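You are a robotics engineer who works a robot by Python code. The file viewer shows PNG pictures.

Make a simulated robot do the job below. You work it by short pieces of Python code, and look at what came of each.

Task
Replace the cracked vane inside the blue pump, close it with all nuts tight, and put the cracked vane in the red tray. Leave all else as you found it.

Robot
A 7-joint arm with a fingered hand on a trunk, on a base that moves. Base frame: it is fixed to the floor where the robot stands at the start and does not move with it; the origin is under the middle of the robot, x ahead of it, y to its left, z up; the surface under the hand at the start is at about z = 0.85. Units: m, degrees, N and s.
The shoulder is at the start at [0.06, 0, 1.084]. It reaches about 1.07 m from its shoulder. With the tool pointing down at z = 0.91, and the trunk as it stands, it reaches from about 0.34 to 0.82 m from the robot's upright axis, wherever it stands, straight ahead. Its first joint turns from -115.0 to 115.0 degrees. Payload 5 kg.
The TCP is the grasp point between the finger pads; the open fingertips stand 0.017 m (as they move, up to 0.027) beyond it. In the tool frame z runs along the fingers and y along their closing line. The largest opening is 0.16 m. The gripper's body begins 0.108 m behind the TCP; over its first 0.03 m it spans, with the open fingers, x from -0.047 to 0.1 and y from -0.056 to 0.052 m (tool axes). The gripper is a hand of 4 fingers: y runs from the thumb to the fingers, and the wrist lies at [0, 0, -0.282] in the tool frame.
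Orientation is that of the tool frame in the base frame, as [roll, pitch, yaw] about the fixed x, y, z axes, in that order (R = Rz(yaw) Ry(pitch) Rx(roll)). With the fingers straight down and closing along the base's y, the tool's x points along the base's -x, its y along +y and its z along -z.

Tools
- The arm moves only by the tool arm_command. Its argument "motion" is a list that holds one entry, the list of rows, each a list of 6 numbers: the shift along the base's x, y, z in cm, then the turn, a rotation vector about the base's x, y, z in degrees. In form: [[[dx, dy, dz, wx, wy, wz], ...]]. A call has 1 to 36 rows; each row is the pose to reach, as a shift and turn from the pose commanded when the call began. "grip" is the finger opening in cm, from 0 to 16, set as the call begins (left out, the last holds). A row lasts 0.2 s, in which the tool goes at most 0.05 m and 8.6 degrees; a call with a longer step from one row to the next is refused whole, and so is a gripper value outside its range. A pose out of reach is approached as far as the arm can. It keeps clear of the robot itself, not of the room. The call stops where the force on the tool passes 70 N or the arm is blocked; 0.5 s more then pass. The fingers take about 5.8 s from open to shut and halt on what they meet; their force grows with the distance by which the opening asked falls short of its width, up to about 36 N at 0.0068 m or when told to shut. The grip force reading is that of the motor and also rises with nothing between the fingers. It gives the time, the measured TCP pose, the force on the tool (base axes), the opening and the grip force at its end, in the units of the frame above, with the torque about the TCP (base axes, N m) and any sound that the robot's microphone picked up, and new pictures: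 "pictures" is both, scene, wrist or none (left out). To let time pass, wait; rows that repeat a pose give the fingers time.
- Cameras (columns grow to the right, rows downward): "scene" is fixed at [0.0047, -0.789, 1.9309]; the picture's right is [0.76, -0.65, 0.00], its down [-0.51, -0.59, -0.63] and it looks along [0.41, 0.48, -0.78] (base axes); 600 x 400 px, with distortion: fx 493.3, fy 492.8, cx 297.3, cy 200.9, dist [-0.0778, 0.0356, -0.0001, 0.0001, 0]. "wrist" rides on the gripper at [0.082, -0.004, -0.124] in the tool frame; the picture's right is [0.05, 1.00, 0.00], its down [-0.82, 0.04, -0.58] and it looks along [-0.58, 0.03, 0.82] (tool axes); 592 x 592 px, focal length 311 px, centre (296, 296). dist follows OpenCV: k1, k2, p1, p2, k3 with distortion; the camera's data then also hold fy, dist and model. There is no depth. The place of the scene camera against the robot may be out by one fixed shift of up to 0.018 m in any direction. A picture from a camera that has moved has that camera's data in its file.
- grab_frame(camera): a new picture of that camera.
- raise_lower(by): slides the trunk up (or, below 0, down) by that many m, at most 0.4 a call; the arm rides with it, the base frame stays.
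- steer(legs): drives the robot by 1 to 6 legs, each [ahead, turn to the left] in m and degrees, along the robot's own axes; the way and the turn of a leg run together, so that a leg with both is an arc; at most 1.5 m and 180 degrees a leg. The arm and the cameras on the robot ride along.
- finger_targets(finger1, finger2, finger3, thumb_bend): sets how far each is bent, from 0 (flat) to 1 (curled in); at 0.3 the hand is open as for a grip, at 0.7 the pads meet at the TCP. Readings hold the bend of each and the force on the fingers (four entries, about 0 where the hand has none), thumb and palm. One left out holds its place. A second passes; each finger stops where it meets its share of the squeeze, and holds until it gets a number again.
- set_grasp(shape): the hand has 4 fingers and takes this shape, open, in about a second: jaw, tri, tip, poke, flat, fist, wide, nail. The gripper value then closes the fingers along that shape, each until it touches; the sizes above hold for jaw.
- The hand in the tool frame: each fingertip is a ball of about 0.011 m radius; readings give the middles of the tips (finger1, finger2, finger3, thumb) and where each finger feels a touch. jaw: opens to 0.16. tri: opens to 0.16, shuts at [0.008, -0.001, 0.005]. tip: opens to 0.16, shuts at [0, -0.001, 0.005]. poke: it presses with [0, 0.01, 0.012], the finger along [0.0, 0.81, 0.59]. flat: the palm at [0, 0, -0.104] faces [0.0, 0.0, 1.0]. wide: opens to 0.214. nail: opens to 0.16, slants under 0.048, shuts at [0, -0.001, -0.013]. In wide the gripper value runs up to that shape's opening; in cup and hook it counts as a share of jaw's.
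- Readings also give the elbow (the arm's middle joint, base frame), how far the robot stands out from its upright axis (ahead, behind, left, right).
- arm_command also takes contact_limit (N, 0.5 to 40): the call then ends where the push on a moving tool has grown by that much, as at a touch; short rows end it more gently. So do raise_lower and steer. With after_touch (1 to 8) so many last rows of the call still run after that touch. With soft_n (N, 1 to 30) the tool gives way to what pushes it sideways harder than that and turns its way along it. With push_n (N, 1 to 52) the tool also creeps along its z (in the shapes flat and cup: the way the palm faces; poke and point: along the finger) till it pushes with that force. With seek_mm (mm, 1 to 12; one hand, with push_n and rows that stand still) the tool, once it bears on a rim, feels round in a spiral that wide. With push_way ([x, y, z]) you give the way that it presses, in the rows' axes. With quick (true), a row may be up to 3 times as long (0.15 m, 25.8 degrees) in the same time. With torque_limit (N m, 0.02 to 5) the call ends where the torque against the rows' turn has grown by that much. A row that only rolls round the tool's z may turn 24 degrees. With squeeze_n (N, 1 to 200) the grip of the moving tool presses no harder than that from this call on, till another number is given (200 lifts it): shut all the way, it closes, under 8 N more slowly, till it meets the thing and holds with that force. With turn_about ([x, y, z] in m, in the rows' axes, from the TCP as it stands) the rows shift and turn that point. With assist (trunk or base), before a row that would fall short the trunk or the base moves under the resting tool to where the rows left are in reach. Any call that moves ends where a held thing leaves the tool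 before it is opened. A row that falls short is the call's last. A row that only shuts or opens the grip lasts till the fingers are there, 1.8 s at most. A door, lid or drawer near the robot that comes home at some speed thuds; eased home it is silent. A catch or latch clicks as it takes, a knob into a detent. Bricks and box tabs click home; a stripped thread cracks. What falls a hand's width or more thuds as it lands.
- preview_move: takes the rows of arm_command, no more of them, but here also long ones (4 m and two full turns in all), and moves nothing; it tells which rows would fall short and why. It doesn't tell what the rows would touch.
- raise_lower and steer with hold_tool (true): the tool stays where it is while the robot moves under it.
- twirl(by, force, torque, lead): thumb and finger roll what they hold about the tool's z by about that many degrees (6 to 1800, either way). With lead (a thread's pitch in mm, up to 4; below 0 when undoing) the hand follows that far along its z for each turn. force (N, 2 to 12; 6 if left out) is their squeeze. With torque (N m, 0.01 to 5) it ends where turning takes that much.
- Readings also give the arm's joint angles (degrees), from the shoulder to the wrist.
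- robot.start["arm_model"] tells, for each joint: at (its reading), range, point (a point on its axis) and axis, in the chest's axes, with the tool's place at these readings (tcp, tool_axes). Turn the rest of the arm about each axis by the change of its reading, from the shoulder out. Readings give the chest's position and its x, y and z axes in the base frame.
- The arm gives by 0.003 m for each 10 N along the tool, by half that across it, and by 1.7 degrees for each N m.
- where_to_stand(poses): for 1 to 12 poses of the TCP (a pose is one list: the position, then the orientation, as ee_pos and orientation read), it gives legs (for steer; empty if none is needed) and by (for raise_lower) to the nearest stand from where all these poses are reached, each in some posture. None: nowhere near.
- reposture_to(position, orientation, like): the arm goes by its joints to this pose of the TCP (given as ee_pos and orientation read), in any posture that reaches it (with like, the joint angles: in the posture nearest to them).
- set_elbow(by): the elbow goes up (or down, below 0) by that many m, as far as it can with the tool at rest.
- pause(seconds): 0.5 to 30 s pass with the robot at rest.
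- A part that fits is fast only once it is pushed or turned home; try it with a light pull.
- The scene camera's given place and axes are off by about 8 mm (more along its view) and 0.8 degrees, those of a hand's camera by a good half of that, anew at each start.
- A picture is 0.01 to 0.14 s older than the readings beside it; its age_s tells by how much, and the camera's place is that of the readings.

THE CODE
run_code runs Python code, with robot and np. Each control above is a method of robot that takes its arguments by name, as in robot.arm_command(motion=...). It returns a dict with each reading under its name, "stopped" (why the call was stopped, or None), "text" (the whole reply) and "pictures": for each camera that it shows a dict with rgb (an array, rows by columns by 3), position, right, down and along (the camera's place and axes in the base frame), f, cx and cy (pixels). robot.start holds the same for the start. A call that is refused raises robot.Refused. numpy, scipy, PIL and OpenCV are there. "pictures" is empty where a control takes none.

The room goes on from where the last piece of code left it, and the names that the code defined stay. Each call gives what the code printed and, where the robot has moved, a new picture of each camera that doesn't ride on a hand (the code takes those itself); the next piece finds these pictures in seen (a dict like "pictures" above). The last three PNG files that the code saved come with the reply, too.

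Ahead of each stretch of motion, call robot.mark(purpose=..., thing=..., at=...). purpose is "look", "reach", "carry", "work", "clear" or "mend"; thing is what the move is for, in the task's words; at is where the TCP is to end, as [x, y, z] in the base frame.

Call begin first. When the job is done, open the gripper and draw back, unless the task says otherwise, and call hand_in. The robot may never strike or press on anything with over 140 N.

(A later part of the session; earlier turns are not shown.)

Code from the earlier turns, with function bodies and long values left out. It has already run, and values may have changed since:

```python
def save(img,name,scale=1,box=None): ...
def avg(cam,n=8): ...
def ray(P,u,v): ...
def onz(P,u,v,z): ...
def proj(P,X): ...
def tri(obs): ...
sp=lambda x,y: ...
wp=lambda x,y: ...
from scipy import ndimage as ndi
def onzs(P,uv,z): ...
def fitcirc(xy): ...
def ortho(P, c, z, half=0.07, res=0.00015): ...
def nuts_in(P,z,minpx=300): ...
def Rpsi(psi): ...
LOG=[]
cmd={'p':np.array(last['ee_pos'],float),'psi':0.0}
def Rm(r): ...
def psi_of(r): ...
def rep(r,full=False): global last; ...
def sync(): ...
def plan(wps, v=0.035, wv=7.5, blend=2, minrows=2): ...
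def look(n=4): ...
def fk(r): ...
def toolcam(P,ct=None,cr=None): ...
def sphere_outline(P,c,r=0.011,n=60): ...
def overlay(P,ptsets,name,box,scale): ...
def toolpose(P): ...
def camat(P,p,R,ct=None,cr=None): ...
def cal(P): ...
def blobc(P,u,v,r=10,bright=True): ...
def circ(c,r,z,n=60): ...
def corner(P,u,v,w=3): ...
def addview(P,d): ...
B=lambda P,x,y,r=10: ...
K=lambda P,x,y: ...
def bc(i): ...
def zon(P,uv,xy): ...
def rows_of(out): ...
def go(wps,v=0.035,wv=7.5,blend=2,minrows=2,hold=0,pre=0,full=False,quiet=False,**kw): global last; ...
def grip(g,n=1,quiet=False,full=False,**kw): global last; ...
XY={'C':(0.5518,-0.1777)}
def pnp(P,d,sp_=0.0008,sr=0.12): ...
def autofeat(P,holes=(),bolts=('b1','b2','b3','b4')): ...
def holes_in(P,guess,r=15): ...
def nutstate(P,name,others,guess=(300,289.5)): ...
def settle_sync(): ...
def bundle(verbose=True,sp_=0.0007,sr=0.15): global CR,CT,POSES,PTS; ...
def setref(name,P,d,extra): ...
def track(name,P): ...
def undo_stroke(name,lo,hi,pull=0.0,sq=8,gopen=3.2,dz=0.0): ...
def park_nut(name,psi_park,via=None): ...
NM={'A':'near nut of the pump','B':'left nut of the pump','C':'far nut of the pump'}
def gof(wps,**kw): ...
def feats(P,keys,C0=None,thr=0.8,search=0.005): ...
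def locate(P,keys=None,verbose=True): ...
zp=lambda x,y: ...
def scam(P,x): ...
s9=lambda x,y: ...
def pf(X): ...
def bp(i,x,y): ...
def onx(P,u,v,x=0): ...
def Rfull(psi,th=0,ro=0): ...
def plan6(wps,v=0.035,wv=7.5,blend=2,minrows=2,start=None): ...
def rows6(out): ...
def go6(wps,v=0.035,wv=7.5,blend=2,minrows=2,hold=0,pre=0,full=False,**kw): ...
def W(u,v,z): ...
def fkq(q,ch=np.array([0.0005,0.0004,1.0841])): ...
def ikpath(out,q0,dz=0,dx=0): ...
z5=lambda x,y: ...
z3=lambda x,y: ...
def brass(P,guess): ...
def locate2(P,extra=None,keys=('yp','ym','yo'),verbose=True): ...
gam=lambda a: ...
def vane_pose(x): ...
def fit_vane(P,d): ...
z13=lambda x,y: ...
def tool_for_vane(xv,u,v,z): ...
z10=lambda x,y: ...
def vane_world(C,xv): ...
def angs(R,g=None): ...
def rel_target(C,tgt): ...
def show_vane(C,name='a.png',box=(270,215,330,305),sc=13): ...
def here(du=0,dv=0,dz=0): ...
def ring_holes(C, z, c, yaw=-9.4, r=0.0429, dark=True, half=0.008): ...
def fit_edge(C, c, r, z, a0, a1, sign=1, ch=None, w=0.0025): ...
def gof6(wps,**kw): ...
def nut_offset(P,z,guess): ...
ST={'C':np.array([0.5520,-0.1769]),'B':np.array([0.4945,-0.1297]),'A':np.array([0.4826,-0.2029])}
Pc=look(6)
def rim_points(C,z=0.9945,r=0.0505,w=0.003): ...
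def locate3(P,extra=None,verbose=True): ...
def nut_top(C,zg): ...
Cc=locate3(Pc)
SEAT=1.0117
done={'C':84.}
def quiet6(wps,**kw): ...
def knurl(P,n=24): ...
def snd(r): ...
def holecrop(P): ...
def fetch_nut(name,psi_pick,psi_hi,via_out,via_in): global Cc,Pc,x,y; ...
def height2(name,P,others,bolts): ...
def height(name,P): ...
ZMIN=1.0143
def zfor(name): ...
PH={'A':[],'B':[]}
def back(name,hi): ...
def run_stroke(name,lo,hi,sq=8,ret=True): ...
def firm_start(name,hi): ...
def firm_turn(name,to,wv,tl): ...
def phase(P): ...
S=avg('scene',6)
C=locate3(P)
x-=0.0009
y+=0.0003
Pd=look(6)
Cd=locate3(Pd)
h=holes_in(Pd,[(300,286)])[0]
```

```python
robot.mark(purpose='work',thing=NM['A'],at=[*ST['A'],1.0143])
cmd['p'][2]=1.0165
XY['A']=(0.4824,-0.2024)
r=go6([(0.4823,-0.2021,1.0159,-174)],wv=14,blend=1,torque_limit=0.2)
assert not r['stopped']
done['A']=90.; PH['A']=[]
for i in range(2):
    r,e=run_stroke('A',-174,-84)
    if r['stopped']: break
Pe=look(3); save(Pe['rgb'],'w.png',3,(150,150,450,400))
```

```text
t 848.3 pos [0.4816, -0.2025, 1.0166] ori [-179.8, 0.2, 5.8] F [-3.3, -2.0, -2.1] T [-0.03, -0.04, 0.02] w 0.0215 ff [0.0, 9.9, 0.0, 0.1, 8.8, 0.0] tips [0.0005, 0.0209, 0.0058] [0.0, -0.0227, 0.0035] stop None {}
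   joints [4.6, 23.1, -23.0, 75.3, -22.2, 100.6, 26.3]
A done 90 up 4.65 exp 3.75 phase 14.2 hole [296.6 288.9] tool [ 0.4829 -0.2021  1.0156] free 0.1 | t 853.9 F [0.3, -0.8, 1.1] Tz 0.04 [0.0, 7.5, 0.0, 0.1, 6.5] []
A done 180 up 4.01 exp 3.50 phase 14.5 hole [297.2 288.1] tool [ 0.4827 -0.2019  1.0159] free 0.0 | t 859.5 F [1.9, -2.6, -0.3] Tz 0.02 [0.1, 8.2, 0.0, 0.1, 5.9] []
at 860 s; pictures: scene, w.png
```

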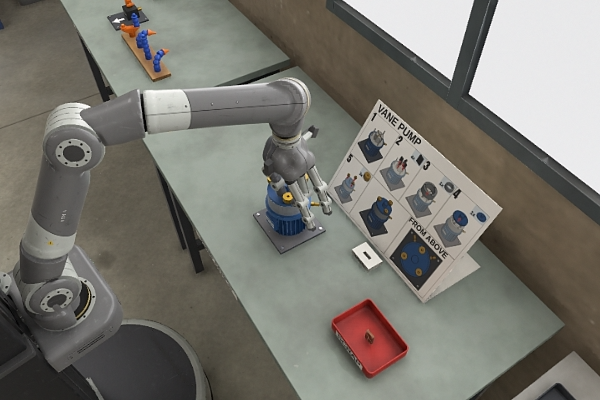

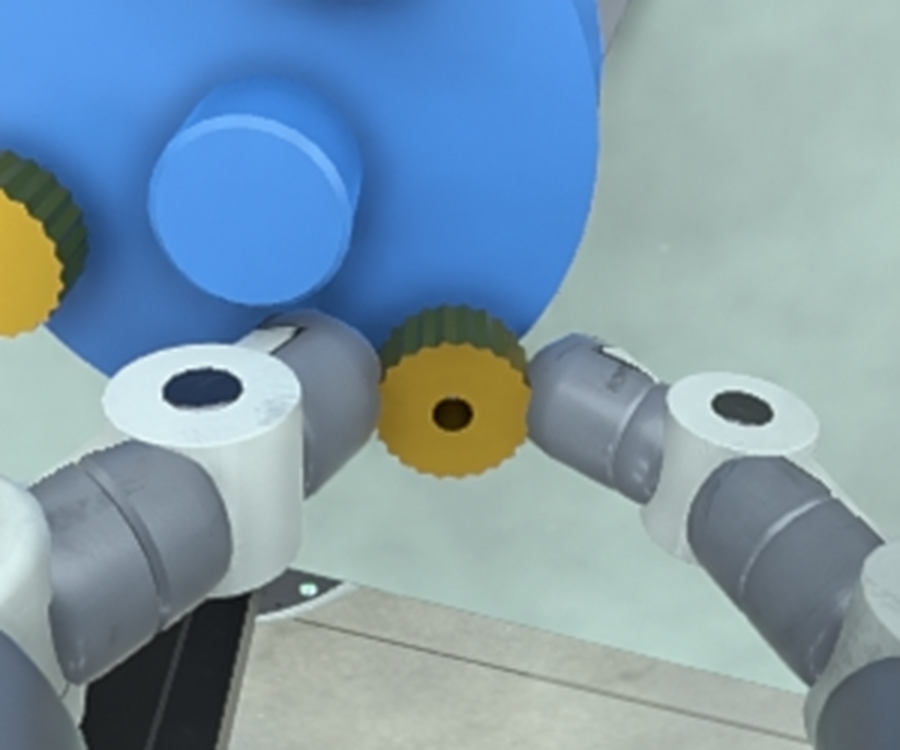

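```python
XY['A']=(0.4820,-0.2028)
for i in range(6):
    r,e=run_stroke('A',-174,-84)
    if r['stopped'] or abs(e)>1.3: break
```

```text
A done 270 up 4.15 exp 3.25 phase 0.2 hole [299.9 287.4] tool [ 0.4815 -0.2031  1.0153] free 0.1 | t 865.0 F [2.8, -1.1, 0.0] Tz 0.02 [0.1, 7.4, 0.0, 0.0, 6.2] []
A done 360 up 3.48 exp 3.00 phase 13.9 hole [301.  287.2] tool [ 0.481  -0.2028  1.0153] free 0.1 | t 870.6 F [1.5, -0.5, 0.8] Tz 0.01 [0.1, 7.0, 0.1, 0.1, 6.4] []
A done 450 up 3.25 exp 2.75 phase 13.7 hole [298.3 286.3] tool [ 0.4824 -0.2033  1.0148] free 0.1 | t 876.2 F [-0.7, 0.5, 0.1] Tz 0.02 [0.0, 6.9, 0.1, 0.0, 7.1] []
A done 540 up 3.13 exp 2.50 phase 14.0 hole [298.7 286.6] tool [ 0.4823 -0.2033  1.0144] free 0.1 | t 881.8 F [-0.1, -0.5, 0.6] Tz 0.02 [0.0, 7.0, 0.0, 0.0, 7.1] []
A done 630 up 2.67 exp 2.25 phase 13.2 hole [298.9 286.7] tool [ 0.4827 -0.2029  1.0143] free 0.0 | t 887.4 F [-0.6, 0.1, -0.1] Tz 0.01 [0.1, 7.2, 0.1, 0.1, 6.8] []
A done 720 up 2.61 exp 2.00 phase 12.4 hole [297.8 287.1] tool [ 0.4825 -0.2025  1.0145] free 0.1 | t 893.1 F [2.5, -1.5, 0.3] Tz 0.01 [0.0, 8.3, 0.0, 0.0, 6.2] []
at 893 s; pictures: scene
```

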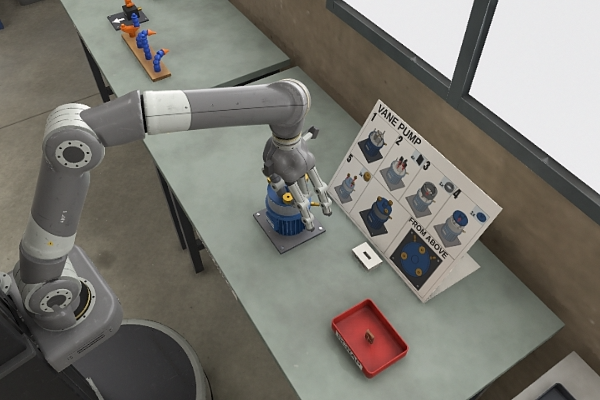

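```python
while done['A']<1430:
    r,e=run_stroke('A',-174,-84)
    if r['stopped'] or abs(e)>1.3 or r['wrist_torque'][2]>0.08: break
print(done)
```

```text
A done 810 up 2.36 exp 1.75 phase 12.2 hole [298.3 286.9] tool [ 0.4823 -0.2025  1.0146] free 0.1 | t 899.0 F [2.9, -1.7, 0.2] Tz 0.0 [0.0, 7.7, 0.0, 0.0, 5.7] []
A done 900 up 2.08 exp 1.50 phase 11.8 hole [299.4 287.8] tool [ 0.4816 -0.2022  1.0142] free 0.1 | t 904.9 F [3.0, -0.8, 0.7] Tz 0.04 [0.0, 7.5, 0.0, 0.0, 6.1] []
A done 990 up 1.79 exp 1.25 phase 12.0 hole [299.2 287. ] tool [ 0.482  -0.2028  1.0136] free 0.1 | t 910.5 F [3.1, -2.1, -0.3] Tz 0.01 [0.1, 7.7, 0.0, 0.1, 5.8] []
A done 1080 up 1.35 exp 1.00 phase 11.4 hole [299.1 286.4] tool [ 0.4818 -0.2025  1.014 ] free 0.1 | t 916.2 F [2.2, -0.6, 0.2] Tz 0.04 [0.0, 7.3, 0.1, 0.0, 6.3] []
A done 1170 up 1.21 exp 0.75 phase 11.5 hole [299.7 285. ] tool [ 0.4817 -0.203   1.0145] free 0.1 | t 921.8 F [2.3, -1.8, -0.2] Tz 0.05 [0.0, 7.1, 0.0, 0.1, 5.2] []
A done 1260 up 1.18 exp 0.50 phase 11.6 hole [298.8 285.8] tool [ 0.482  -0.2021  1.0149] free 0.1 | t 927.4 F [2.8, 0.2, 0.9] Tz 0.01 [0.1, 7.3, 0.0, 0.1, 5.9] []
A done 1350 up 0.97 exp 0.25 phase 11.2 hole [300.8 284.4] tool [ 0.4811 -0.2033  1.0144] free 0.1 | t 933.0 F [3.3, -0.7, 0.0] Tz 0.01 [0.0, 7.8, 0.0, 0.0, 6.5] []
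{'C': np.float64(1592.0), 'B': np.float64(1531.0), 'A': np.float64(1440.0)}
at 933 s; pictures: scene
```

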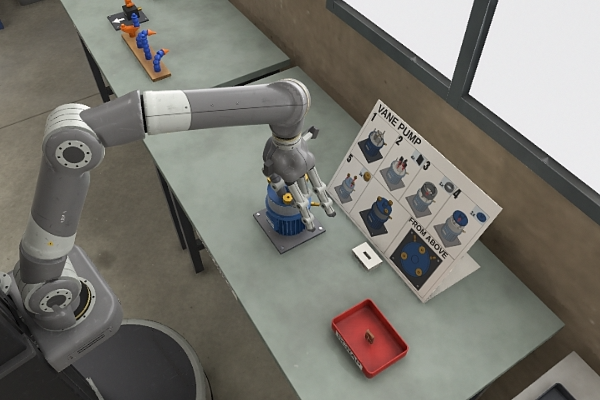

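```python
XY['A']=(0.4823,-0.2030)
firm_start('A',-84)
r=firm_turn('A',-174,8,0.15)
```

```text
A done 1440 up 0.51 exp 0.00 phase 11.0 hole [298.4 282.7] tool [ 0.4825 -0.2036  1.0147] free 0.1 | grip [0.0, 19.9, 0.0, 0.0, 20.7, 0.1] 0.0203 [-0.9, 0.1, 0.2] (24, -4.41)
psi cmd -174.0 read -174.2 done 1530 T [-0.03, 0.01, 0.06] F [-1.8, -1.8, -0.6] [0.1, 21.7, 0.0, 0.1, 20.7] knurl (24, -5.15) []
at 940 s; pictures: scene
```

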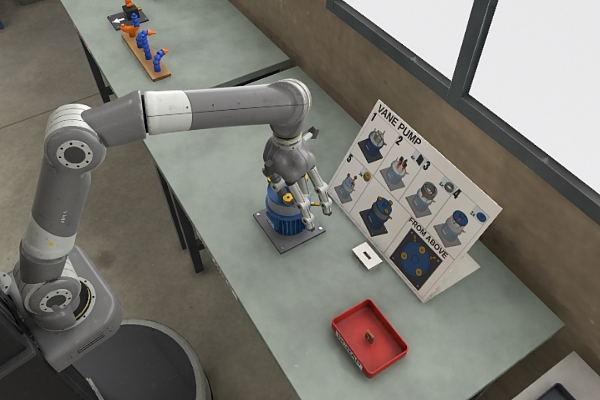

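```python
firm_start('A',-84)
r=firm_turn('A',-174,6,0.2)
```

```text
A done 1530 up 0.31 exp -0.25 phase 11.4 hole [298.1 285.6] tool [ 0.4824 -0.2025  1.0136] free 0.1 | grip [0.0, 18.5, 0.0, 0.0, 19.1, 0.1] 0.0223 [-0.7, 0.4, 0.3] (24, -5.04)
STOP stopped in row 14: the torque grew by the amount asked; the commanded pose is now the measured one [179.8, 0.3, 21.0] [-0.07, -0.01, 0.19]
psi cmd -159.0 read -159.0 done 1605 T [-0.07, -0.01, 0.19] F [-0.2, 0.8, 1.4] [0.1, 21.5, 0.1, 0.1, 21.4] knurl (24, 6.68) []
at 949 s; pictures: scene
```

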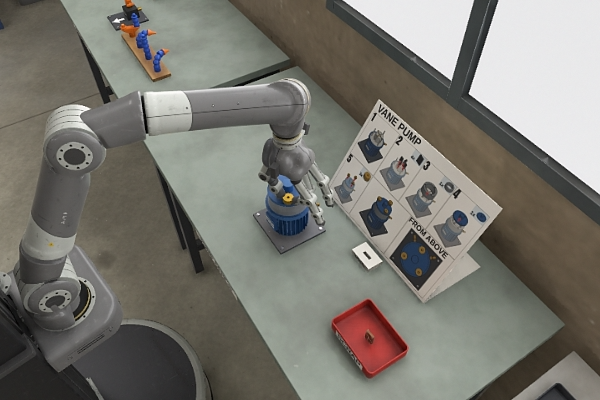

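```python
r=firm_turn('A',-174,2.5,0.13)
for q in LOG:
    if 800<q['t']<832: print(q['t'],round(psi_of(q),1),q['wrist_torque'],q['gripper_width'],q['finger forces'][1],q['stopped'] and q['stopped'][:50], knurl(q['pictures']['wrist']) if q['pictures'].get('wrist') else '')
```

```text
psi cmd -174.0 read -173.8 done 1620 T [-0.03, -0.09, 0.2] F [8.6, -0.9, 0.0] [0.0, 22.3, 0.0, 0.0, 17.7] knurl (24, 7.16) []
801.5 -23.7 [-0.02, -0.04, 0.02] 0.031 0.1 None (24, 0.04)
802.8 -24.0 [0.0, 0.01, 0.01] 0.0216 6.5 None 
804.9 -113.8 [0.0, -0.03, 0.03] 0.0212 6.2 None 
808.1 -24.0 [-0.01, 0.01, 0.0] 0.0319 0.1 None (24, -1.04)
810.0 -24.0 [0.04, -0.01, 0.02] 0.0231 5.6 None 
811.6 -114.1 [0.0, -0.02, 0.03] 0.0231 5.1 None 
814.6 -23.9 [-0.04, 0.0, 0.01] 0.0312 0.1 None (24, -1.56)
815.9 -24.0 [0.0, 0.01, 0.05] 0.0215 6.3 None 
817.7 -114.0 [0.03, 0.0, 0.05] 0.0211 7.1 None 
820.6 -23.7 [0.04, 0.01, -0.04] 0.031 0.0 None (24, -3.17)
821.9 -24.1 [0.01, -0.03, 0.02] 0.0196 19.7 None (24, -3.61)
825.2 -94.5 [0.01, -0.09, 0.12] 0.0196 20.9 stopped in row 13: the torque grew by the amount a (24, -6.08)
826.1 -100.3 [0.04, -0.06, 0.25] 0.0196 22.5 None (24, 6.52)
827.2 -107.1 [0.02, -0.04, 0.33] 0.0196 23.5 None (24, 4.57)
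829.3 -114.8 [0.01, -0.06, 0.29] 0.0196 23.0 None (24, -0.86)
830.8 -115.1 [0.03, 0.04, -0.03] 0.0326 0.0 None
at 951 s; pictures: scene
```

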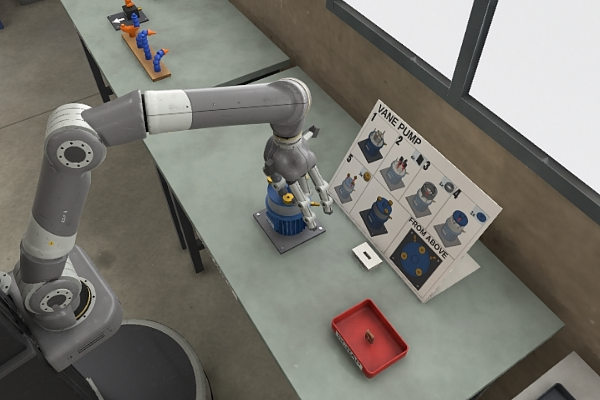

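```python
Ps=[q['pictures']['wrist'] for q in LOG[-3:]]
for P_,q in zip(Ps,LOG[-3:]): print(q['t'],holes_in(P_,[(299.5,286)]),knurl(P_),q.get('touch'),q['fingertips'][1],q['fingertips'][3],q['ee_pos'])
save(np.hstack([P_['rgb'][235:325,240:360] for P_ in Ps]),'a.png',4)
```

```text
944.4 [[297.6015 286.3314]] (24, -5.04) [None, [-0.0016, 0.011, 0.0046], None, [0.0009, -0.0134, 0.0033]] [-0.0001, 0.0185, 0.0054] [0.0, -0.0228, 0.0027] [0.4822, -0.2015, 1.0136]
949.0 [[298.7813 285.8251]] (24, 6.68) [None, [-0.0009, 0.0131, 0.0057], None, [0.0001, -0.0129, 0.004]] [0.0009, 0.0202, 0.0066] [-0.0003, -0.0231, 0.0039] [0.4826, -0.2022, 1.0143]
950.7 [[298.3073 290.463 ]] (24, 7.16) [None, [-0.002, 0.0134, 0.0053], None, [-0.0011, -0.0129, 0.0027]] [0.0009, 0.0202, 0.0066] [0.0006, -0.0227, 0.0026] [0.486, -0.2015, 1.0143]
at 951 s; pictures: a.png
```

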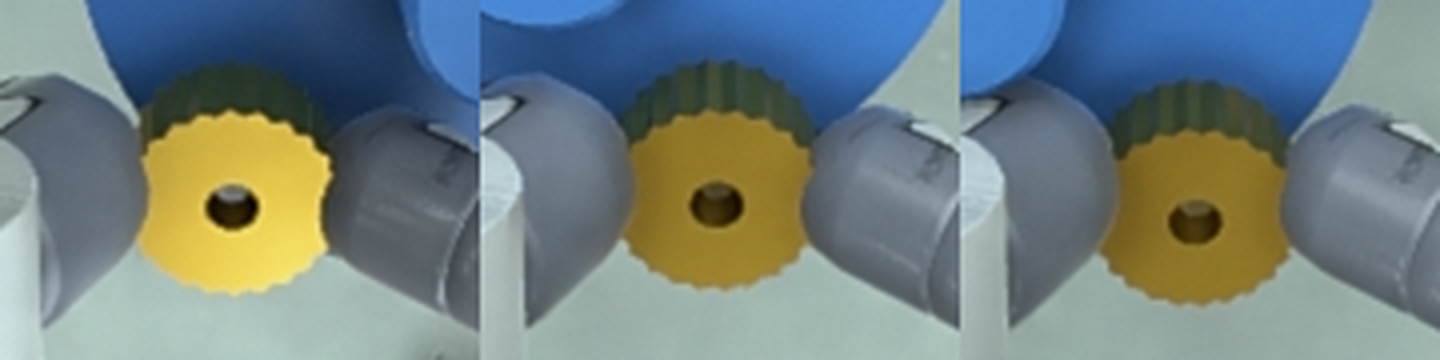

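```python
XY['A']=(0.4821,-0.2029)
b=go6([(*XY['A'],ZMIN,-125)],wv=22,blend=1,pre=2,grip=3.2,pictures='wrist',torque_limit=0.25)
assert not b['stopped']
P_=look(3); print(holes_in(P_,[(299.5,286)]),knurl(P_),psi_of(b),'phase',(toolpose(P_)[1].as_euler('xyz',degrees=True)[2]-knurl(P_)[1])%15)
for P2 in Ps: print('phase',(toolpose(P2)[1].as_euler('xyz',degrees=True)[2]-knurl(P2)[1])%15)
save(P_['rgb'],'w.png',3,(150,150,450,400))
```

```text
t 953.7 pos [0.482, -0.2016, 1.0145] ori [179.8, -0.1, 54.8] F [0.2, 0.5, -0.1] T [0.02, 0.04, -0.05] w 0.0318 ff [0.0, 0.0, 0.0, 0.0, 0.0, 0.0] tips [0.0006, 0.0258, 0.0061] [0.0007, -0.0283, 0.0039] stop None {}
   joints [12.0, 22.1, -12.2, 75.7, -25.8, 99.2, -19.1]
[[298.5222 286.5311]] (24, -4.94) -125.20034906709095 phase 14.716351138331689
phase 10.950655101550169
phase 14.229732892253363
phase 13.967082578498651
at 954 s; pictures: scene, w.png
```

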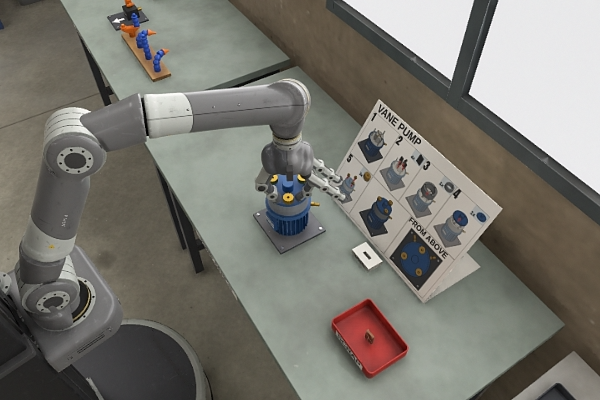

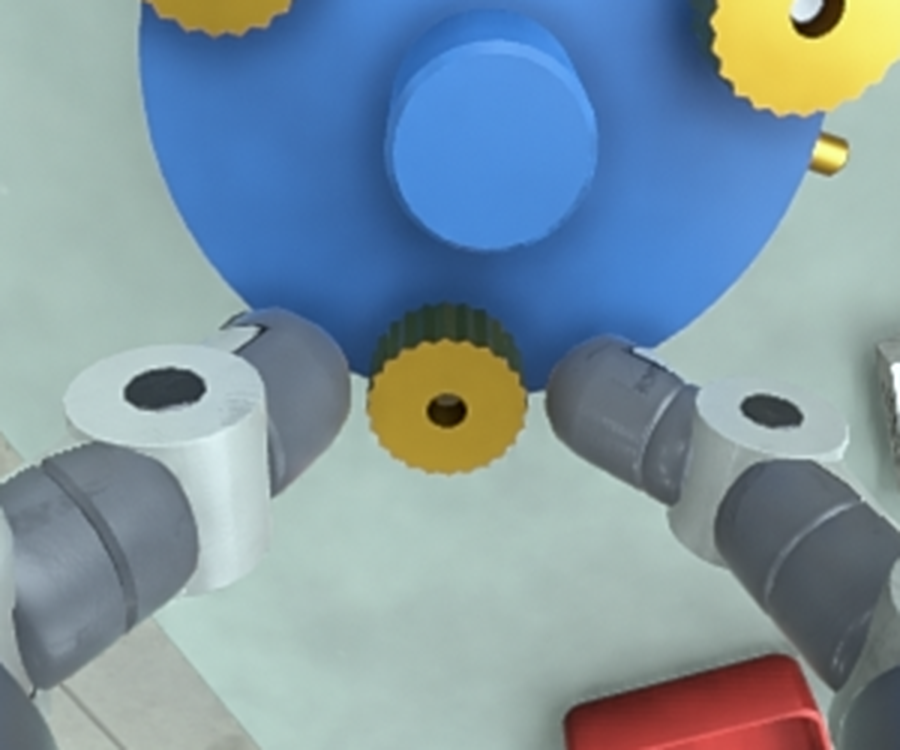

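```python
def ph_(P2): return (toolpose(P2)[1].as_euler('xyz',degrees=True)[2]-knurl(P2)[1])%15
g=grip(1.2,squeeze_n=22,pictures='wrist'); print(g['touch'],knurl(g['pictures']['wrist']),ph_(g['pictures']['wrist']))
assert g['gripper_width']>0.017 and np.linalg.norm(g['wrist_force'])<9
r=firm_turn('A',-147,2.5,0.28); P_=r['pictures']['wrist']; print(r['touch'],holes_in(P_,[(299.5,286)]),ph_(P_))
```

```text
t 955.0 pos [0.4817, -0.2012, 1.0141] ori [179.7, -0.1, 54.8] F [-1.7, 1.1, 0.3] T [-0.05, -0.02, 0.08] w 0.0211 ff [0.0, 18.6, 0.0, 0.0, 20.6, 0.0] tips [-0.0002, 0.0202, 0.0057] [0.0008, -0.0222, 0.0041] stop None {}
[None, [-0.002, 0.0118, 0.0066], None, [0.0008, -0.0137, 0.0041]] (24, -4.87) 14.644457153633617
psi cmd -147.0 read -146.9 done 1642 T [-0.01, -0.08, 0.26] F [7.1, 2.4, 0.2] [0.0, 23.6, 0.0, 0.0, 19.3] knurl (24, 4.85) []
[None, [-0.0018, 0.013, 0.0053], None, [-0.0011, -0.0115, 0.0028]] [[299.0072 291.8954]] 13.1161143114047
at 958 s; pictures: scene
```

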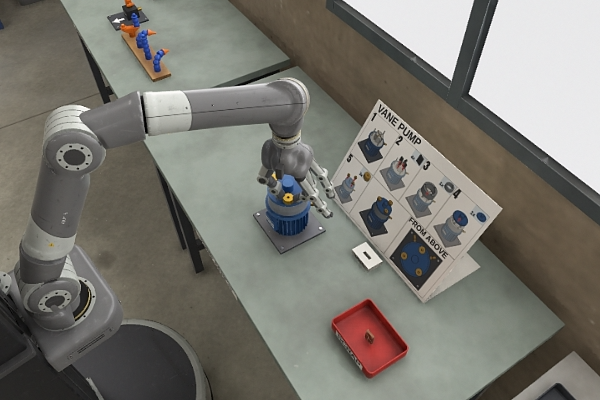

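```python
for q in LOG:
    if abs(q['wrist_torque'][2])>0.085 or q['finger forces'][1]>15 and q['ee_pos'][2]>1.0 and q['ee_pos'][2]<1.02:
        P2=q['pictures'].get('wrist')
        print(q['t'],q['ee_pos'],round(psi_of(q),1),q['wrist_force'],q['wrist_torque'][2],q['finger forces'][1],q['finger forces'][4],(q['stopped'] or '')[:30],q.get('touch') and (q['touch'][1],q['touch'][3]), (holes_in(P2,[(299.5,286)]).round(1),round(ph_(P2),1)) if P2 else '')
```

```text
211.2 [0.494, -0.1284, 1.0123] -113.8 [-0.3, 0.8, -0.1] 0.02 19.2 19.8  ([0.0007, 0.0135, 0.0057], [-0.0003, -0.0136, 0.0045]) 
213.6 [0.494, -0.128, 1.0128] -23.5 [-3.1, 1.5, -0.5] -0.04 19.4 18.6  ([-0.0007, 0.0116, 0.0052], [0.0006, -0.0139, 0.0046]) (array([[298. , 285.8]]), np.float64(0.9))
318.2 [0.4827, -0.2024, 1.0118] -174.1 [0.6, 1.2, -0.9] 0.05 17.9 18.6  ([-0.0007, 0.0132, 0.0053], [-0.0005, -0.014, 0.0045]) 
320.5 [0.4827, -0.2013, 1.0125] -84.0 [-0.2, 4.4, -0.1] -0.01 17.5 18.3  ([-0.002, 0.0129, 0.0047], [-0.0002, -0.0133, 0.0023]) 
424.4 [0.5091, -0.1679, 1.0136] -10.0 [-1.2, -1.2, 0.0] 0.01 16.5 17.3  ([-0.0009, 0.0137, 0.0049], [-0.0028, -0.0145, 0.0038]) 
576.0 [0.5078, -0.1697, 1.0158] -9.7 [-0.2, -0.4, -0.5] 0.01 17.9 18.0 stopped in row 18: the force o ([-0.0003, 0.0142, 0.0056], [-0.0014, -0.0137, 0.004]) 
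677.6 [0.55, -0.1772, 1.0136] 26.8 [-1.9, 0.0, 0.1] -0.01 19.2 18.6  ([-0.0006, 0.0123, 0.0058], [-0.001, -0.0132, 0.0041]) (array([[299.6, 287.2]]), np.float64(12.9))
681.1 [0.5507, -0.1757, 1.0123] -57.0 [-1.2, 1.3, 0.0] -0.05 18.7 19.0  ([0.001, 0.0125, 0.0059], [-0.002, -0.0133, 0.0041]) (array([[299.6, 286.1]]), np.float64(9.2))
685.4 [0.5519, -0.1777, 1.0128] 27.2 [-0.2, 1.4, 0.1] -0.04 21.7 20.2  ([0.001, 0.0131, 0.0077], [-0.0013, -0.0125, 0.0039]) (array([[298.5, 287.9]]), np.float64(8.4))
690.1 [0.5508, -0.1757, 1.0128] -56.6 [1.9, 3.0, -0.3] 0.09 22.2 21.1  ([0.0001, 0.0131, 0.007], [0.0001, -0.0138, 0.005]) (array([[298.9, 287.3]]), np.float64(1.8))
694.2 [0.5508, -0.1766, 1.0128] 27.1 [-3.1, -0.6, 0.6] 0.02 19.5 18.8  ([-0.0009, 0.0127, 0.0064], [0.0008, -0.0119, 0.0032]) (array([[300.6, 287.3]]), np.float64(1.1))
695.3 [0.5506, -0.1766, 1.0129] 17.3 [-1.7, 0.7, 0.3] 0.05 19.4 19.2  ([-0.0008, 0.0125, 0.0059], [0.0009, -0.0119, 0.0034]) (array([[300.7, 286.9]]), np.float64(6.7))
696.3 [0.5504, -0.1765, 1.0128] 7.2 [-1.9, 0.5, -1.9] 0.05 19.7 19.0  ([-0.0009, 0.013, 0.0059], [0.0005, -0.0127, 0.004]) (array([[300.6, 286.9]]), np.float64(11.7))
697.3 [0.5505, -0.1764, 1.0128] -2.6 [-4.6, -0.9, 0.3] 0.08 19.3 19.9  ([-0.0012, 0.0124, 0.0056], [0.0013, -0.0119, 0.0039]) (array([[300.5, 286.6]]), np.float64(2.1))
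698.3 [0.5504, -0.1762, 1.0128] -12.8 [-4.9, -0.6, -0.1] 0.11 19.0 20.0  ([-0.0013, 0.0128, 0.0062], [0.0013, -0.0116, 0.0039]) (array([[300.3, 286.5]]), np.float64(7.0))
699.4 [0.5509, -0.1768, 1.0133] -22.7 [-3.3, -1.9, 0.6] 0.1 18.9 20.8  ([-0.0005, 0.0134, 0.0058], [0.0008, -0.0125, 0.0039]) (array([[300.5, 286.9]]), np.float64(13.0))
700.5 [0.5508, -0.1768, 1.0133] -32.9 [-1.6, 1.3, -0.1] 0.14 19.4 20.0  ([-0.0002, 0.0124, 0.0059], [0.0016, -0.012, 0.0046]) (array([[300.4, 286.8]]), np.float64(3.5))
701.6 [0.5512, -0.1767, 1.0132] -42.9 [-5.7, 0.9, -0.1] 0.14 18.9 22.1  ([-0.0013, 0.0131, 0.0061], [0.0019, -0.0113, 0.0034]) (array([[300. , 286.3]]), np.float64(8.7))
702.6 [0.551, -0.1765, 1.0134] -52.7 [-3.9, 1.8, 0.1] 0.25 19.6 21.6  ([-0.0005, 0.0125, 0.0059], [0.0007, -0.0121, 0.0039]) (array([[300.1, 286.1]]), np.float64(0.3))
782.2 [0.4724, -0.1163, 1.0122] -27.9 [-60.4, 26.0, -0.4] -2.15 0.0 65.0  (None, [-0.0076, -0.0331, 0.0177]) (array([[301.6, 282.6]]), np.float64(12.6))
783.9 [0.4726, -0.1179, 1.013] -28.0 [-62.8, 22.5, 0.8] -2.14 0.1 65.8  (None, [-0.0073, -0.0307, 0.0188]) 
821.9 [0.4939, -0.1279, 1.0167] -24.1 [-0.4, -0.7, -0.5] 0.02 19.7 20.5  ([-0.0007, 0.0123, 0.0062], [0.0012, -0.0125, 0.0041]) (array([[298.3, 283.8]]), np.float64(9.6))
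825.2 [0.4941, -0.1282, 1.0164] -94.5 [-1.9, -0.1, -0.4] 0.12 20.9 21.8 stopped in row 13: the torque  ([-0.001, 0.0134, 0.0061], [0.0018, -0.013, 0.0036]) (array([[299. , 283.4]]), np.float64(1.7))
826.1 [0.494, -0.1282, 1.0164] -100.3 [0.3, -0.7, 0.2] 0.25 22.5 22.8  ([-0.0011, 0.013, 0.0066], [0.0013, -0.0135, 0.0038]) (array([[299. , 283.7]]), np.float64(13.2))
827.2 [0.4941, -0.128, 1.0164] -107.1 [-1.4, 0.5, 0.1] 0.33 23.5 23.4  ([-0.0004, 0.0124, 0.0062], [0.0006, -0.0134, 0.0039]) (array([[299.1, 284.2]]), np.float64(8.4))
829.3 [0.4943, -0.1278, 1.0167] -114.8 [0.6, 1.6, -0.2] 0.29 23.0 21.7  ([-0.0002, 0.0134, 0.0059], [-0.0017, -0.0129, 0.0034]) (array([[298.7, 283.8]]), np.float64(6.0))
937.2 [0.4815, -0.2017, 1.0149] -84.2 [-0.9, 0.1, 0.2] 0.0 19.9 20.7  ([-0.0006, 0.0119, 0.0053], [0.0009, -0.0135, 0.0044]) (array([[297.8, 283.8]]), np.float64(10.2))
940.2 [0.4818, -0.2034, 1.0136] -174.2 [-1.8, -1.8, -0.6] 0.06 21.7 20.7  ([-0.0016, 0.0124, 0.0065], [0.0003, -0.0131, 0.0042]) (array([[298.4, 284.7]]), np.float64(10.9))
944.4 [0.4822, -0.2015, 1.0136] -84.1 [-0.7, 0.4, 0.3] 0.07 18.5 19.1  ([-0.0016, 0.011, 0.0046], [0.0009, -0.0134, 0.0033]) (array([[297.6, 286.3]]), np.float64(11.0))
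949.0 [0.4826, -0.2022, 1.0143] -159.0 [-0.2, 0.8, 1.4] 0.19 21.5 21.4 stopped in row 14: the torque  ([-0.0009, 0.0131, 0.0057], [0.0001, -0.0129, 0.004]) (array([[298.8, 285.8]]), np.float64(14.2))
950.7 [0.486, -0.2015, 1.0143] -173.8 [8.6, -0.9, 0.0] 0.2 22.3 17.7  ([-0.002, 0.0134, 0.0053], [-0.0011, -0.0129, 0.0027]) (array([[298.3, 290.5]]), np.float64(14.0))
955.0 [0.4817, -0.2012, 1.0141] -125.2 [-1.7, 1.1, 0.3] 0.08 18.6 20.6  ([-0.002, 0.0118, 0.0066], [0.0008, -0.0137, 0.0041]) (array([[298.7, 286.8]]), np.float64(14.6))
957.7 [0.4839, -0.2008, 1.0142] -146.9 [7.1, 2.4, 0.2] 0.26 23.6 19.3  ([-0.0018, 0.013, 0.0053], [-0.0011, -0.0115, 0.0028]) (array([[299. , 291.9]]), np.float64(13.1))
at 958 s; pictures: none, as the robot has not moved
```

```python
import cv2
def sray(u,v):
    K=np.array([[493.3,0,297.3],[0,492.8,200.9],[0,0,1]]); n=cv2.undistortPoints(np.array([[[u,v]]],float),K,np.array([-0.0778,0.0356,-0.0001,0.0001,0]))[0,0]
    return np.array(S['position']),n[0]*np.array(S['right'])+n[1]*np.array(S['down'])+np.array(S['along'])
def sz(u,v,z): o,d=sray(u,v); return o+d*(z-o[2])/d[2]
BL=sz(326,191,0.85); BR=sz(424,302,0.85); e=(BR-BL)/np.linalg.norm(BR-BL)
o,d=sray(378.5,99.5); TL=o+d*((BL-o)@e)/(d@e); print(BL,BR,TL)
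up=(TL-BL); H=np.linalg.norm(up); up/=H; W=np.linalg.norm(BR-BL)
wps=[(*XY['A'],1.05,-147),(*XY['C'],1.05,-40),(*XY['C'],1.03,-30)]
out=plan6(wps,v=0.02,wv=16,blend=2)
dm=[]
for o_ in out:
    for tp in ([0.045,0.135,-0.01],[-0.045,0.135,-0.01],[0.1,0,-0.12]):
        X=o_[:3]+Rfull(*o_[3:]).apply(tp); a=np.clip((X-BL)@e,0,W); b_=np.clip((X-BL)@up,0,H); dm.append(np.linalg.norm(X-BL-a*e-b_*up))
print('min dist to poster',min(dm),len(out))
print(robot.preview_move(motion=[rows6(out)])['text'])
print(out.round(3))
```

```text
[ 0.6597 -0.1512  0.85  ] [ 0.6015 -0.5666  0.85  ] [ 0.8072 -0.1719  1.1183]
min dist to poster 0.08541567960142303 13
every row is in reach
fingertips at the last pose, as now bent (base frame): [[0.575, -0.078, 1.026], [0.562, -0.159, 1.024], [0.63, -0.103, 1.028], [0.541, -0.195, 1.027]]
[[   0.482   -0.203    1.019 -147.       0.       0.   ]
 [   0.482   -0.203    1.031 -147.       0.       0.   ]
 [   0.484   -0.202    1.045 -143.359    0.       0.   ]
 [   0.492   -0.199    1.05  -132.465    0.       0.   ]
 [   0.502   -0.196    1.05  -116.923    0.       0.   ]
 [   0.512   -0.192    1.05  -101.308    0.       0.   ]
 [   0.522   -0.188    1.05   -85.692    0.       0.   ]
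 [   0.532   -0.184    1.05   -70.077    0.       0.   ]
 [   0.543   -0.181    1.05   -54.512    0.       0.   ]
 [   0.55    -0.178    1.047  -42.143    0.       0.   ]
 [   0.552   -0.177    1.04   -34.771    0.       0.   ]
 [   0.552   -0.177    1.033  -31.252    0.       0.   ]
 [   0.552   -0.177    1.03   -30.       0.       0.   ]]
at 958 s; pictures: scene
```

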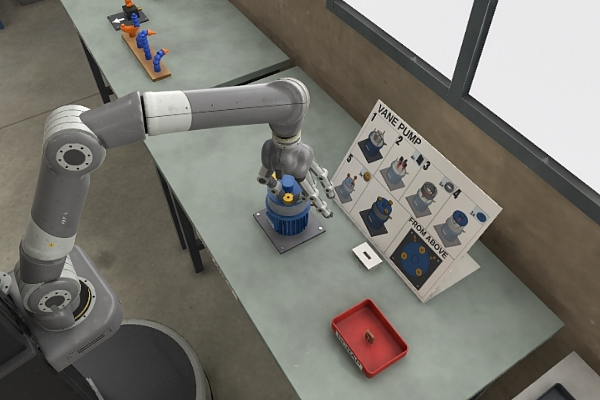

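```python
robot.mark(purpose='clear',thing=NM['A'],at=[*XY['A'],1.055])
g=grip(3.3,pictures='wrist'); print(ph_(g['pictures']['wrist']))
assert max(g['finger forces'])<1
robot.mark(purpose='reach',thing=NM['C'],at=[*XY['C'],ZMIN])
r=gof6([(*XY['A'],1.055,-147),(*XY['C'],1.055,-38),(*XY['C'],1.035,-28),(*XY['C'],ZMIN,-28)],v=0.015,wv=8,blend=3,hold=1)
P_=look(4); print(holes_in(P_,[(299.5,286)]),knurl(P_),ph_(P_))
save(P_['rgb'],'w.png',3,(150,150,450,400))
```

```text
t 960.1 pos [0.4844, -0.2004, 1.0141] ori [179.9, -0.3, 33.4] F [-0.8, 0.3, 0.4] T [0.0, -0.03, -0.01] w 0.0339 ff [0.0, 0.0, 0.0, 0.0, 0.0, 0.0] tips [0.0004, 0.0268, 0.0056] [0.0003, -0.0288, 0.0043] stop None {}
14.230535143381655
t 965.7 pos [0.5518, -0.1762, 1.0144] ori [179.8, 0.4, 151.5] F [0.5, 0.7, 0.2] T [-0.02, 0.0, 0.04] w 0.0339 ff [0.1, 0.1, 0.1, 0.0, 0.0, 0.1] tips [0.0004, 0.0268, 0.0056] [0.0003, -0.0288, 0.0043] stop None {}
   joints [19.4, 31.9, 5.4, 60.3, -36.3, 106.1, -109.7]
[[298.2009 283.8201]] (24, -2.36) 3.7874632376360466
at 966 s; pictures: scene, w.png
```

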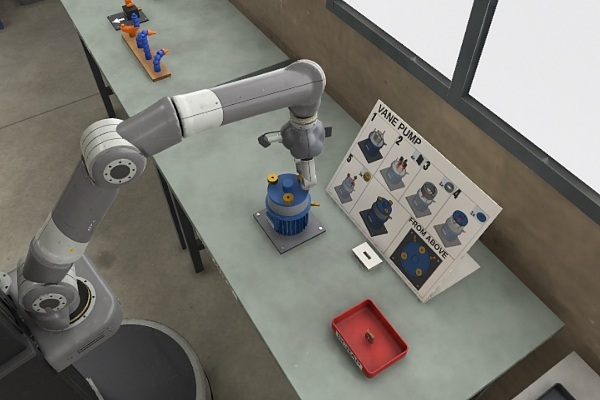

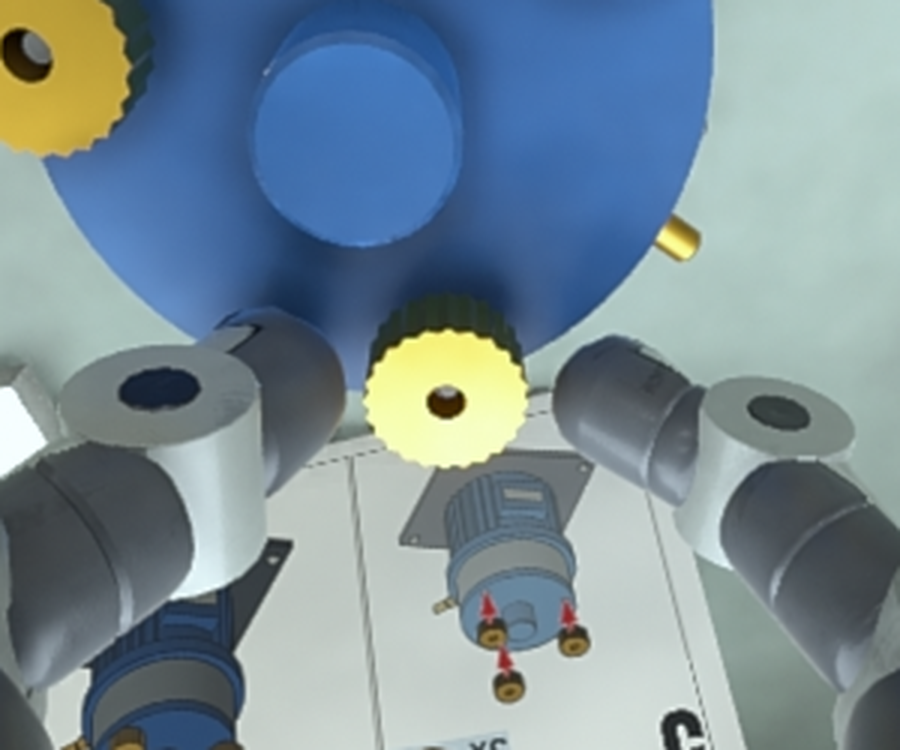

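```python
g=grip(1.2,squeeze_n=22,pictures='wrist'); print(g['touch'],knurl(g['pictures']['wrist']),ph_(g['pictures']['wrist']))
assert g['gripper_width']>0.017 and np.linalg.norm(g['wrist_force'])<9
robot.mark(purpose='work',thing=NM['C'],at=[*XY['C'],ZMIN])
r=firm_turn('C',-50,2.5,0.3); P_=r['pictures']['wrist']; print(r['touch'],holes_in(P_,[(299.5,286)]),ph_(P_))
```

```text
t 967.0 pos [0.5521, -0.1765, 1.014] ori [179.8, 0.4, 151.3] F [0.4, -1.3, -0.4] T [0.04, 0.0, -0.01] w 0.0241 ff [0.1, 18.4, 0.0, 0.1, 18.7, 0.1] tips [-0.0004, 0.0204, 0.0055] [-0.0008, -0.0232, 0.0029] stop None {}
[None, [0.0007, 0.0111, 0.0052], None, [0.0005, -0.014, 0.0034]] (24, -2.55) 3.911957325320799
psi cmd -50.0 read -50.0 done 1614 T [0.03, -0.02, 0.18] F [-0.7, -0.9, 0.0] [0.0, 18.2, 0.0, 0.1, 19.2] knurl (24, -2.89) []
[None, [0.0002, 0.0118, 0.0051], None, [-0.0006, -0.0147, 0.0031]] [[297.2949 282.7924]] 12.913796268333613
at 970 s; pictures: scene
```

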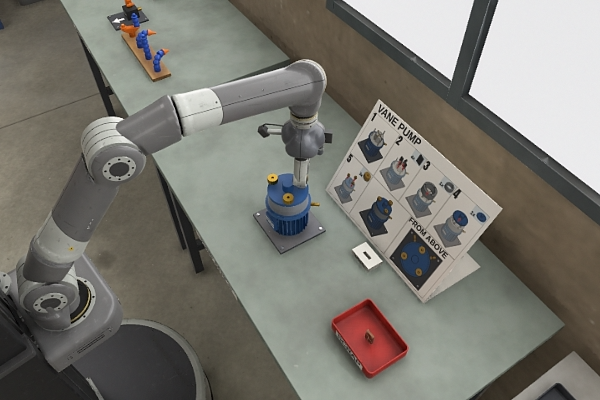

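```python
r=go6([(*XY['C'],ZMIN,-58)],wv=1.5,blend=1,pre=2,squeeze_n=30,torque_limit=0.16,pictures='wrist'); P_=r['pictures']['wrist']
print(cmd['psi'],r['touch'],holes_in(P_,[(299.5,286)]),knurl(P_),ph_(P_),snd(r))
```

```text
t 972.0 pos [0.5519, -0.1772, 1.0136] ori [179.8, -0.1, 122.0] F [-1.2, -0.2, 0.5] T [0.06, -0.02, 0.25] w 0.0226 ff [0.1, 27.1, 0.0, 0.1, 28.2, 0.0] tips [-0.0003, 0.019, 0.0051] [-0.0008, -0.0232, 0.0029] stop None {}
   joints [16.6, 32.1, 0.2, 59.8, -33.8, 106.8, -82.2]
-58.0 [None, [0.0001, 0.0121, 0.0047], None, [0.0003, -0.0134, 0.0028]] [[298.0312 283.1049]] (24, -3.77) 5.7464625873873985 []
at 972 s; pictures: scene
```

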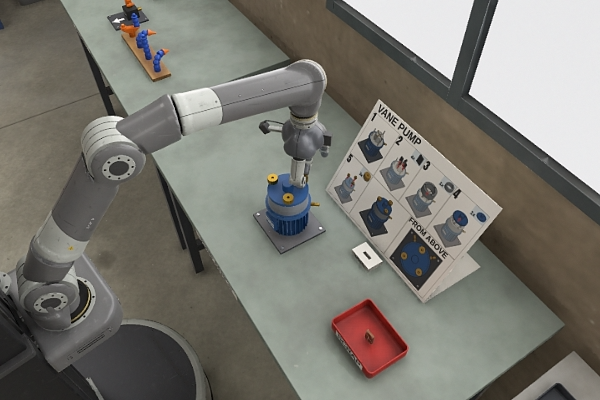

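```python
for q in LOG:
    if q['t']<75: print(q['t'],q['ee_pos'],round(psi_of(q),1),q['wrist_force'],q['wrist_torque'][2],q['finger forces'][1],q['finger forces'][4],(q['stopped'] or '')[:60], {k:q[k] for k in q if 'roll' in k or 'twirl' in k})
```

```text
0.9 [0.5364, -0.0988, 1.1064] -0.0 [-0.5, -0.5, 0.3] 0.02 0.0 0.2  {}
5.0 [0.5514, -0.1728, 1.0577] -9.8 [0.8, -0.1, 0.7] 0.01 0.1 0.0  {}
10.2 [0.5531, -0.1774, 1.013] -10.3 [-0.6, 0.1, 0.8] -0.02 0.4 0.5 stopped in row 23: the force on the tool changed by as much  {}
at 972 s; pictures: none, as the robot has not moved
```

```python
for q in LOG:
    if 75<=q['t']<215: print(q['t'],q['ee_pos'],round(psi_of(q),1),q['wrist_force'],q['wrist_torque'][2],q['finger forces'][1],q['finger forces'][4],(q['stopped'] or '')[:60], q['text'][:160] if q['t']<150 else '')
def absphase(P,name):
    C=cal(P); g0=proj(C,[*ST[name],SEAT])[0]
    if not(20<g0[0]<570 and 20<g0[1]<570): return None
    h=holes_in(P,[g0],r=8)[0]; c=onz(C,*h,SEAT)
    a=np.radians(np.arange(0,360,.5)); im=P['rgb'].astype(float); g=im[...,0]+im[...,1]-1.3*im[...,2]
    uv=proj(C,c+0.0126*np.c_[np.cos(a),np.sin(a),0*a]); s=ndi.map_coordinates(g,[uv[:,1],uv[:,0]],order=3); s=s-ndi.uniform_filter1d(s,30,mode='wrap')
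    z=(s*np.exp(-24j*a)); zs=z.reshape(8,-1).mean(1); z2=(zs[:4]*zs[4:]).sum(); p=-np.degrees(np.angle(z.sum()))/24; p2=-np.degrees(np.angle(z2))/48; p2=p+((p2-p+3.75)%7.5-3.75)
    return round(p2%15,1),round(abs(z.mean()))
for q in LOG:
    P2=q['pictures'].get('wrist')
    if q['t']>700 and P2:
        o=[]
        for nm in 'CBA':
            try: o.append(absphase(P2,nm))
            except Exception as ex: o.append(None)
        print(q['t'],round(psi_of(q)),[None if v is None else (float(v[0]),v[1]) for v in o])
```

```text
76.6 [0.5511, -0.1753, 1.0135] -10.7 [0.8, -0.2, -0.8] 0.01 0.0 0.0  t: 76.6
ee_pos: [0.5511, -0.1753, 1.0135]
orientation: [179.7, 0.7, 169.3]
wrist_force: [0.8, -0.2, -0.8]
mean force: [-0.23, 0.16, -0.29]
wrist_torque: [0.02, 
145.6 [0.5505, -0.1768, 1.015] 29.9 [0.5, -0.2, -0.8] -0.01 0.0 0.0  t: 145.6
ee_pos: [0.5505, -0.1768, 1.015]
orientation: [178.8, 0.7, -150.1]
wrist_force: [0.5, -0.2, -0.8]
mean force: [0.03, -0.15, -0.29]
wrist_torque: [-0.01
148.4 [0.5494, -0.1775, 1.0145] -54.8 [-0.2, 0.5, -0.9] 0.01 0.0 0.0  t: 148.4
ee_pos: [0.5494, -0.1775, 1.0145]
orientation: [179.8, -0.2, 125.2]
wrist_force: [-0.2, 0.5, -0.9]
wrist_torque: [0.01, 0.02, 0.01]
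gripper_width: 0.03
149.7 [0.5496, -0.1772, 1.0143] -54.7 [0.9, 0.5, -0.5] 0.02 8.2 7.0  t: 149.7
ee_pos: [0.5496, -0.1772, 1.0143]
orientation: [179.8, -0.2, 125.3]
wrist_force: [0.9, 0.5, -0.5]
mean force: [0.76, 0.33, 0.17]
wrist_torque: [0.04, -
151.7 [0.5499, -0.1774, 1.015] 34.9 [-1.7, 0.8, 0.8] 0.02 7.7 7.6  
155.0 [0.5505, -0.177, 1.013] -54.8 [-0.2, -0.6, 0.4] -0.01 0.0 0.0  
156.3 [0.5504, -0.177, 1.0127] -54.8 [0.1, -0.3, 0.5] -0.03 7.0 7.0  
158.2 [0.5515, -0.1769, 1.0139] 35.1 [2.4, -1.1, -1.6] -0.05 6.0 8.3  
160.6 [0.5509, -0.1761, 1.0146] -54.8 [0.7, -0.4, 0.7] 0.0 0.1 0.0  
161.9 [0.5509, -0.1761, 1.0143] -54.8 [-0.7, 0.1, -0.5] 0.02 6.9 7.4  
163.6 [0.551, -0.1764, 1.015] 35.4 [1.3, -2.9, 0.1] -0.01 6.4 8.6  
166.3 [0.5501, -0.1759, 1.0154] -55.0 [0.7, 0.5, -0.7] -0.02 0.0 0.0  
167.4 [0.5499, -0.176, 1.0149] -54.7 [-0.8, -0.3, -0.2] -0.01 6.7 7.2  
169.7 [0.5501, -0.1776, 1.0153] 35.0 [-0.9, 0.6, -1.8] -0.05 6.8 6.8  
170.8 [0.5513, -0.1778, 1.0202] 35.2 [-2.9, -1.6, 4.4] 0.0 8.6 9.1 stopped in row 3: the force on the tool changed by as much a 
174.3 [0.5501, -0.1764, 1.013] -55.9 [-1.1, -0.1, 0.5] -0.02 0.1 0.1  
175.6 [0.5502, -0.1765, 1.0127] -55.9 [-0.4, -0.2, 0.3] 0.03 6.6 7.2  
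177.1 [0.5511, -0.1764, 1.0142] 30.5 [-2.5, -1.8, -3.6] -0.01 6.1 6.6  
180.0 [0.5502, -0.178, 1.0133] -55.9 [-0.5, 0.0, 1.9] 0.02 0.1 2.5  
181.3 [0.552, -0.1763, 1.0124] -55.8 [1.1, 0.6, 1.2] 0.02 6.4 7.3  
182.9 [0.55, -0.1762, 1.0125] 30.5 [1.0, -1.5, -1.2] 0.01 5.2 6.6  
185.2 [0.5503, -0.176, 1.0125] -55.9 [-0.4, 0.2, 0.1] -0.01 0.0 0.5  
186.5 [0.5502, -0.1759, 1.0121] -55.7 [0.4, -0.4, 0.6] -0.01 6.1 7.4  
187.9 [0.5499, -0.1763, 1.0127] 30.2 [-0.7, -1.1, -0.7] -0.01 5.8 5.8  
190.4 [0.5497, -0.176, 1.0131] -56.2 [-0.5, -0.9, 2.9] 0.06 0.0 2.5  
191.7 [0.5499, -0.1755, 1.0127] -55.8 [0.6, -0.5, 2.1] 0.0 7.0 8.7  
193.2 [0.5505, -0.1762, 1.0136] 30.3 [-1.9, -1.4, -0.4] -0.02 6.5 6.9  
195.7 [0.5504, -0.1754, 1.046] 30.2 [0.5, -0.3, 0.4] 0.0 6.1 6.0  
198.7 [0.5994, -0.0174, 0.8847] -19.4 [0.8, 0.2, -0.5] 0.0 6.1 6.1  
202.0 [0.5995, -0.0194, 0.8686] -20.0 [-0.3, 0.2, 0.9] 0.01 7.8 7.3 stopped in row 14: the force on the tool changed by as much  
203.5 [0.5996, -0.0194, 0.8686] -20.0 [0.5, -1.2, 0.9] 0.0 0.3 0.2  
207.6 [0.4922, -0.1276, 1.0398] -113.8 [0.1, -0.5, -0.3] -0.04 0.0 0.1  
209.2 [0.4939, -0.1305, 1.0139] -113.8 [0.3, 0.1, 0.1] 0.01 0.1 0.0  
211.2 [0.494, -0.1284, 1.0123] -113.8 [-0.3, 0.8, -0.1] 0.02 19.2 19.8  
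213.6 [0.494, -0.128, 1.0128] -23.5 [-3.1, 1.5, -0.5] -0.04 19.4 18.6  
700.5 -33 [(3.4, 14), (0.3, 0), (13.1, 1)]
701.6 -43 [(8.7, 13), (9.8, 0), (13.9, 0)]
702.6 -53 [(0.6, 13), (13.0, 0), (11.0, 2)]
706.4 -52 [(1.2, 18), (0.1, 0), (0.4, 1)]
727.1 -24 [(1.4, 9), (5.5, 10), (8.6, 1)]
732.5 -23 [(1.7, 10), (6.7, 9), (11.5, 0)]
737.9 -24 [(1.9, 8), (8.2, 7), (13.4, 0)]
743.4 -24 [(1.2, 11), (8.3, 14), (13.1, 1)]
748.9 -24 [(0.9, 9), (9.3, 13), (12.9, 1)]
754.2 -24 [(1.9, 9), (9.9, 10), (5.6, 1)]
759.5 -23 [(1.8, 8), (10.4, 12), (6.3, 1)]
764.8 -23 [(1.5, 9), (10.0, 14), (6.3, 1)]
770.2 -24 [(1.7, 9), (10.2, 17), (5.7, 1)]
776.4 -24 [(2.2, 10), (9.8, 18), (14.8, 0)]
782.2 -28 [(2.5, 7), (10.3, 11), (8.5, 0)]
796.0 -24 [(2.4, 9), (5.3, 18), (10.9, 1)]
801.5 -24 [(2.4, 8), (6.5, 17), (4.4, 1)]
808.1 -24 [(2.4, 9), (7.2, 20), (12.4, 1)]
814.6 -24 [(2.5, 8), (8.0, 20), (14.2, 0)]
820.6 -24 [(2.4, 8), (9.6, 21), (14.4, 0)]
821.9 -24 [(3.3, 11), (9.5, 14), (13.5, 2)]
825.2 -95 [(1.2, 1), (1.7, 11), (6.0, 1)]
826.1 -100 [(10.1, 1), (13.2, 11), (2.5, 1)]
827.2 -107 [(4.9, 1), (8.4, 10), (9.8, 1)]
829.3 -115 [(3.7, 1), (5.8, 8), (13.4, 1)]
851.2 -84 [(2.6, 23), (6.8, 26), (14.2, 12)]
856.6 -84 [(2.6, 21), (6.9, 41), (14.5, 12)]
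862.1 -84 [(3.3, 13), (7.6, 32), (0.1, 8)]
867.7 -84 [(2.7, 19), (6.9, 44), (13.8, 12)]
873.3 -84 [(2.7, 20), (6.9, 28), (13.7, 13)]
878.8 -84 [(3.4, 15), (7.6, 34), (14.0, 9)]
884.4 -84 [(3.1, 23), (7.3, 28), (13.3, 16)]
890.2 -84 [(2.8, 16), (6.9, 38), (12.4, 14)]
896.0 -84 [(2.8, 19), (7.0, 37), (12.0, 14)]
901.9 -84 [(2.8, 18), (7.0, 40), (11.7, 16)]
907.6 -84 [(3.0, 21), (7.2, 36), (11.9, 17)]
913.4 -84 [(2.8, 22), (7.0, 43), (11.4, 18)]
918.9 -84 [(2.8, 18), (7.0, 38), (11.4, 19)]
924.5 -84 [(3.0, 21), (7.2, 32), (11.6, 17)]
930.1 -84 [(2.9, 21), (7.1, 29), (11.2, 18)]
935.9 -84 [(2.7, 20), (6.9, 44), (11.0, 18)]
937.2 -84 [(2.9, 23), (7.1, 39), (10.2, 13)]
940.2 -174 [(2.6, 17), (7.0, 13), (13.9, 3)]
943.1 -84 [(3.6, 21), (7.9, 36), (11.4, 18)]
944.4 -84 [(3.8, 19), (8.0, 33), (11.0, 11)]
949.0 -159 [(3.6, 25), (8.1, 6), (14.0, 5)]
950.7 -174 [(3.3, 21), (7.5, 15), (14.5, 2)]
953.7 -125 [(3.9, 34), (8.0, 10), (14.6, 8)]
955.0 -125 [(3.7, 35), (7.8, 10), (0.2, 5)]
957.7 -147 [(2.9, 22), (7.3, 3), (12.7, 5)]
960.1 -147 [(3.7, 28), (0.6, 3), (14.3, 8)]
967.0 -29 [(3.9, 15), (8.0, 23), (14.4, 22)]
970.0 -50 [(12.8, 15), (7.4, 24), (13.8, 13)]
972.0 -58 [(5.7, 10), (7.4, 26), (13.8, 15)]
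at 972 s; pictures: none, as the robot has not moved
```

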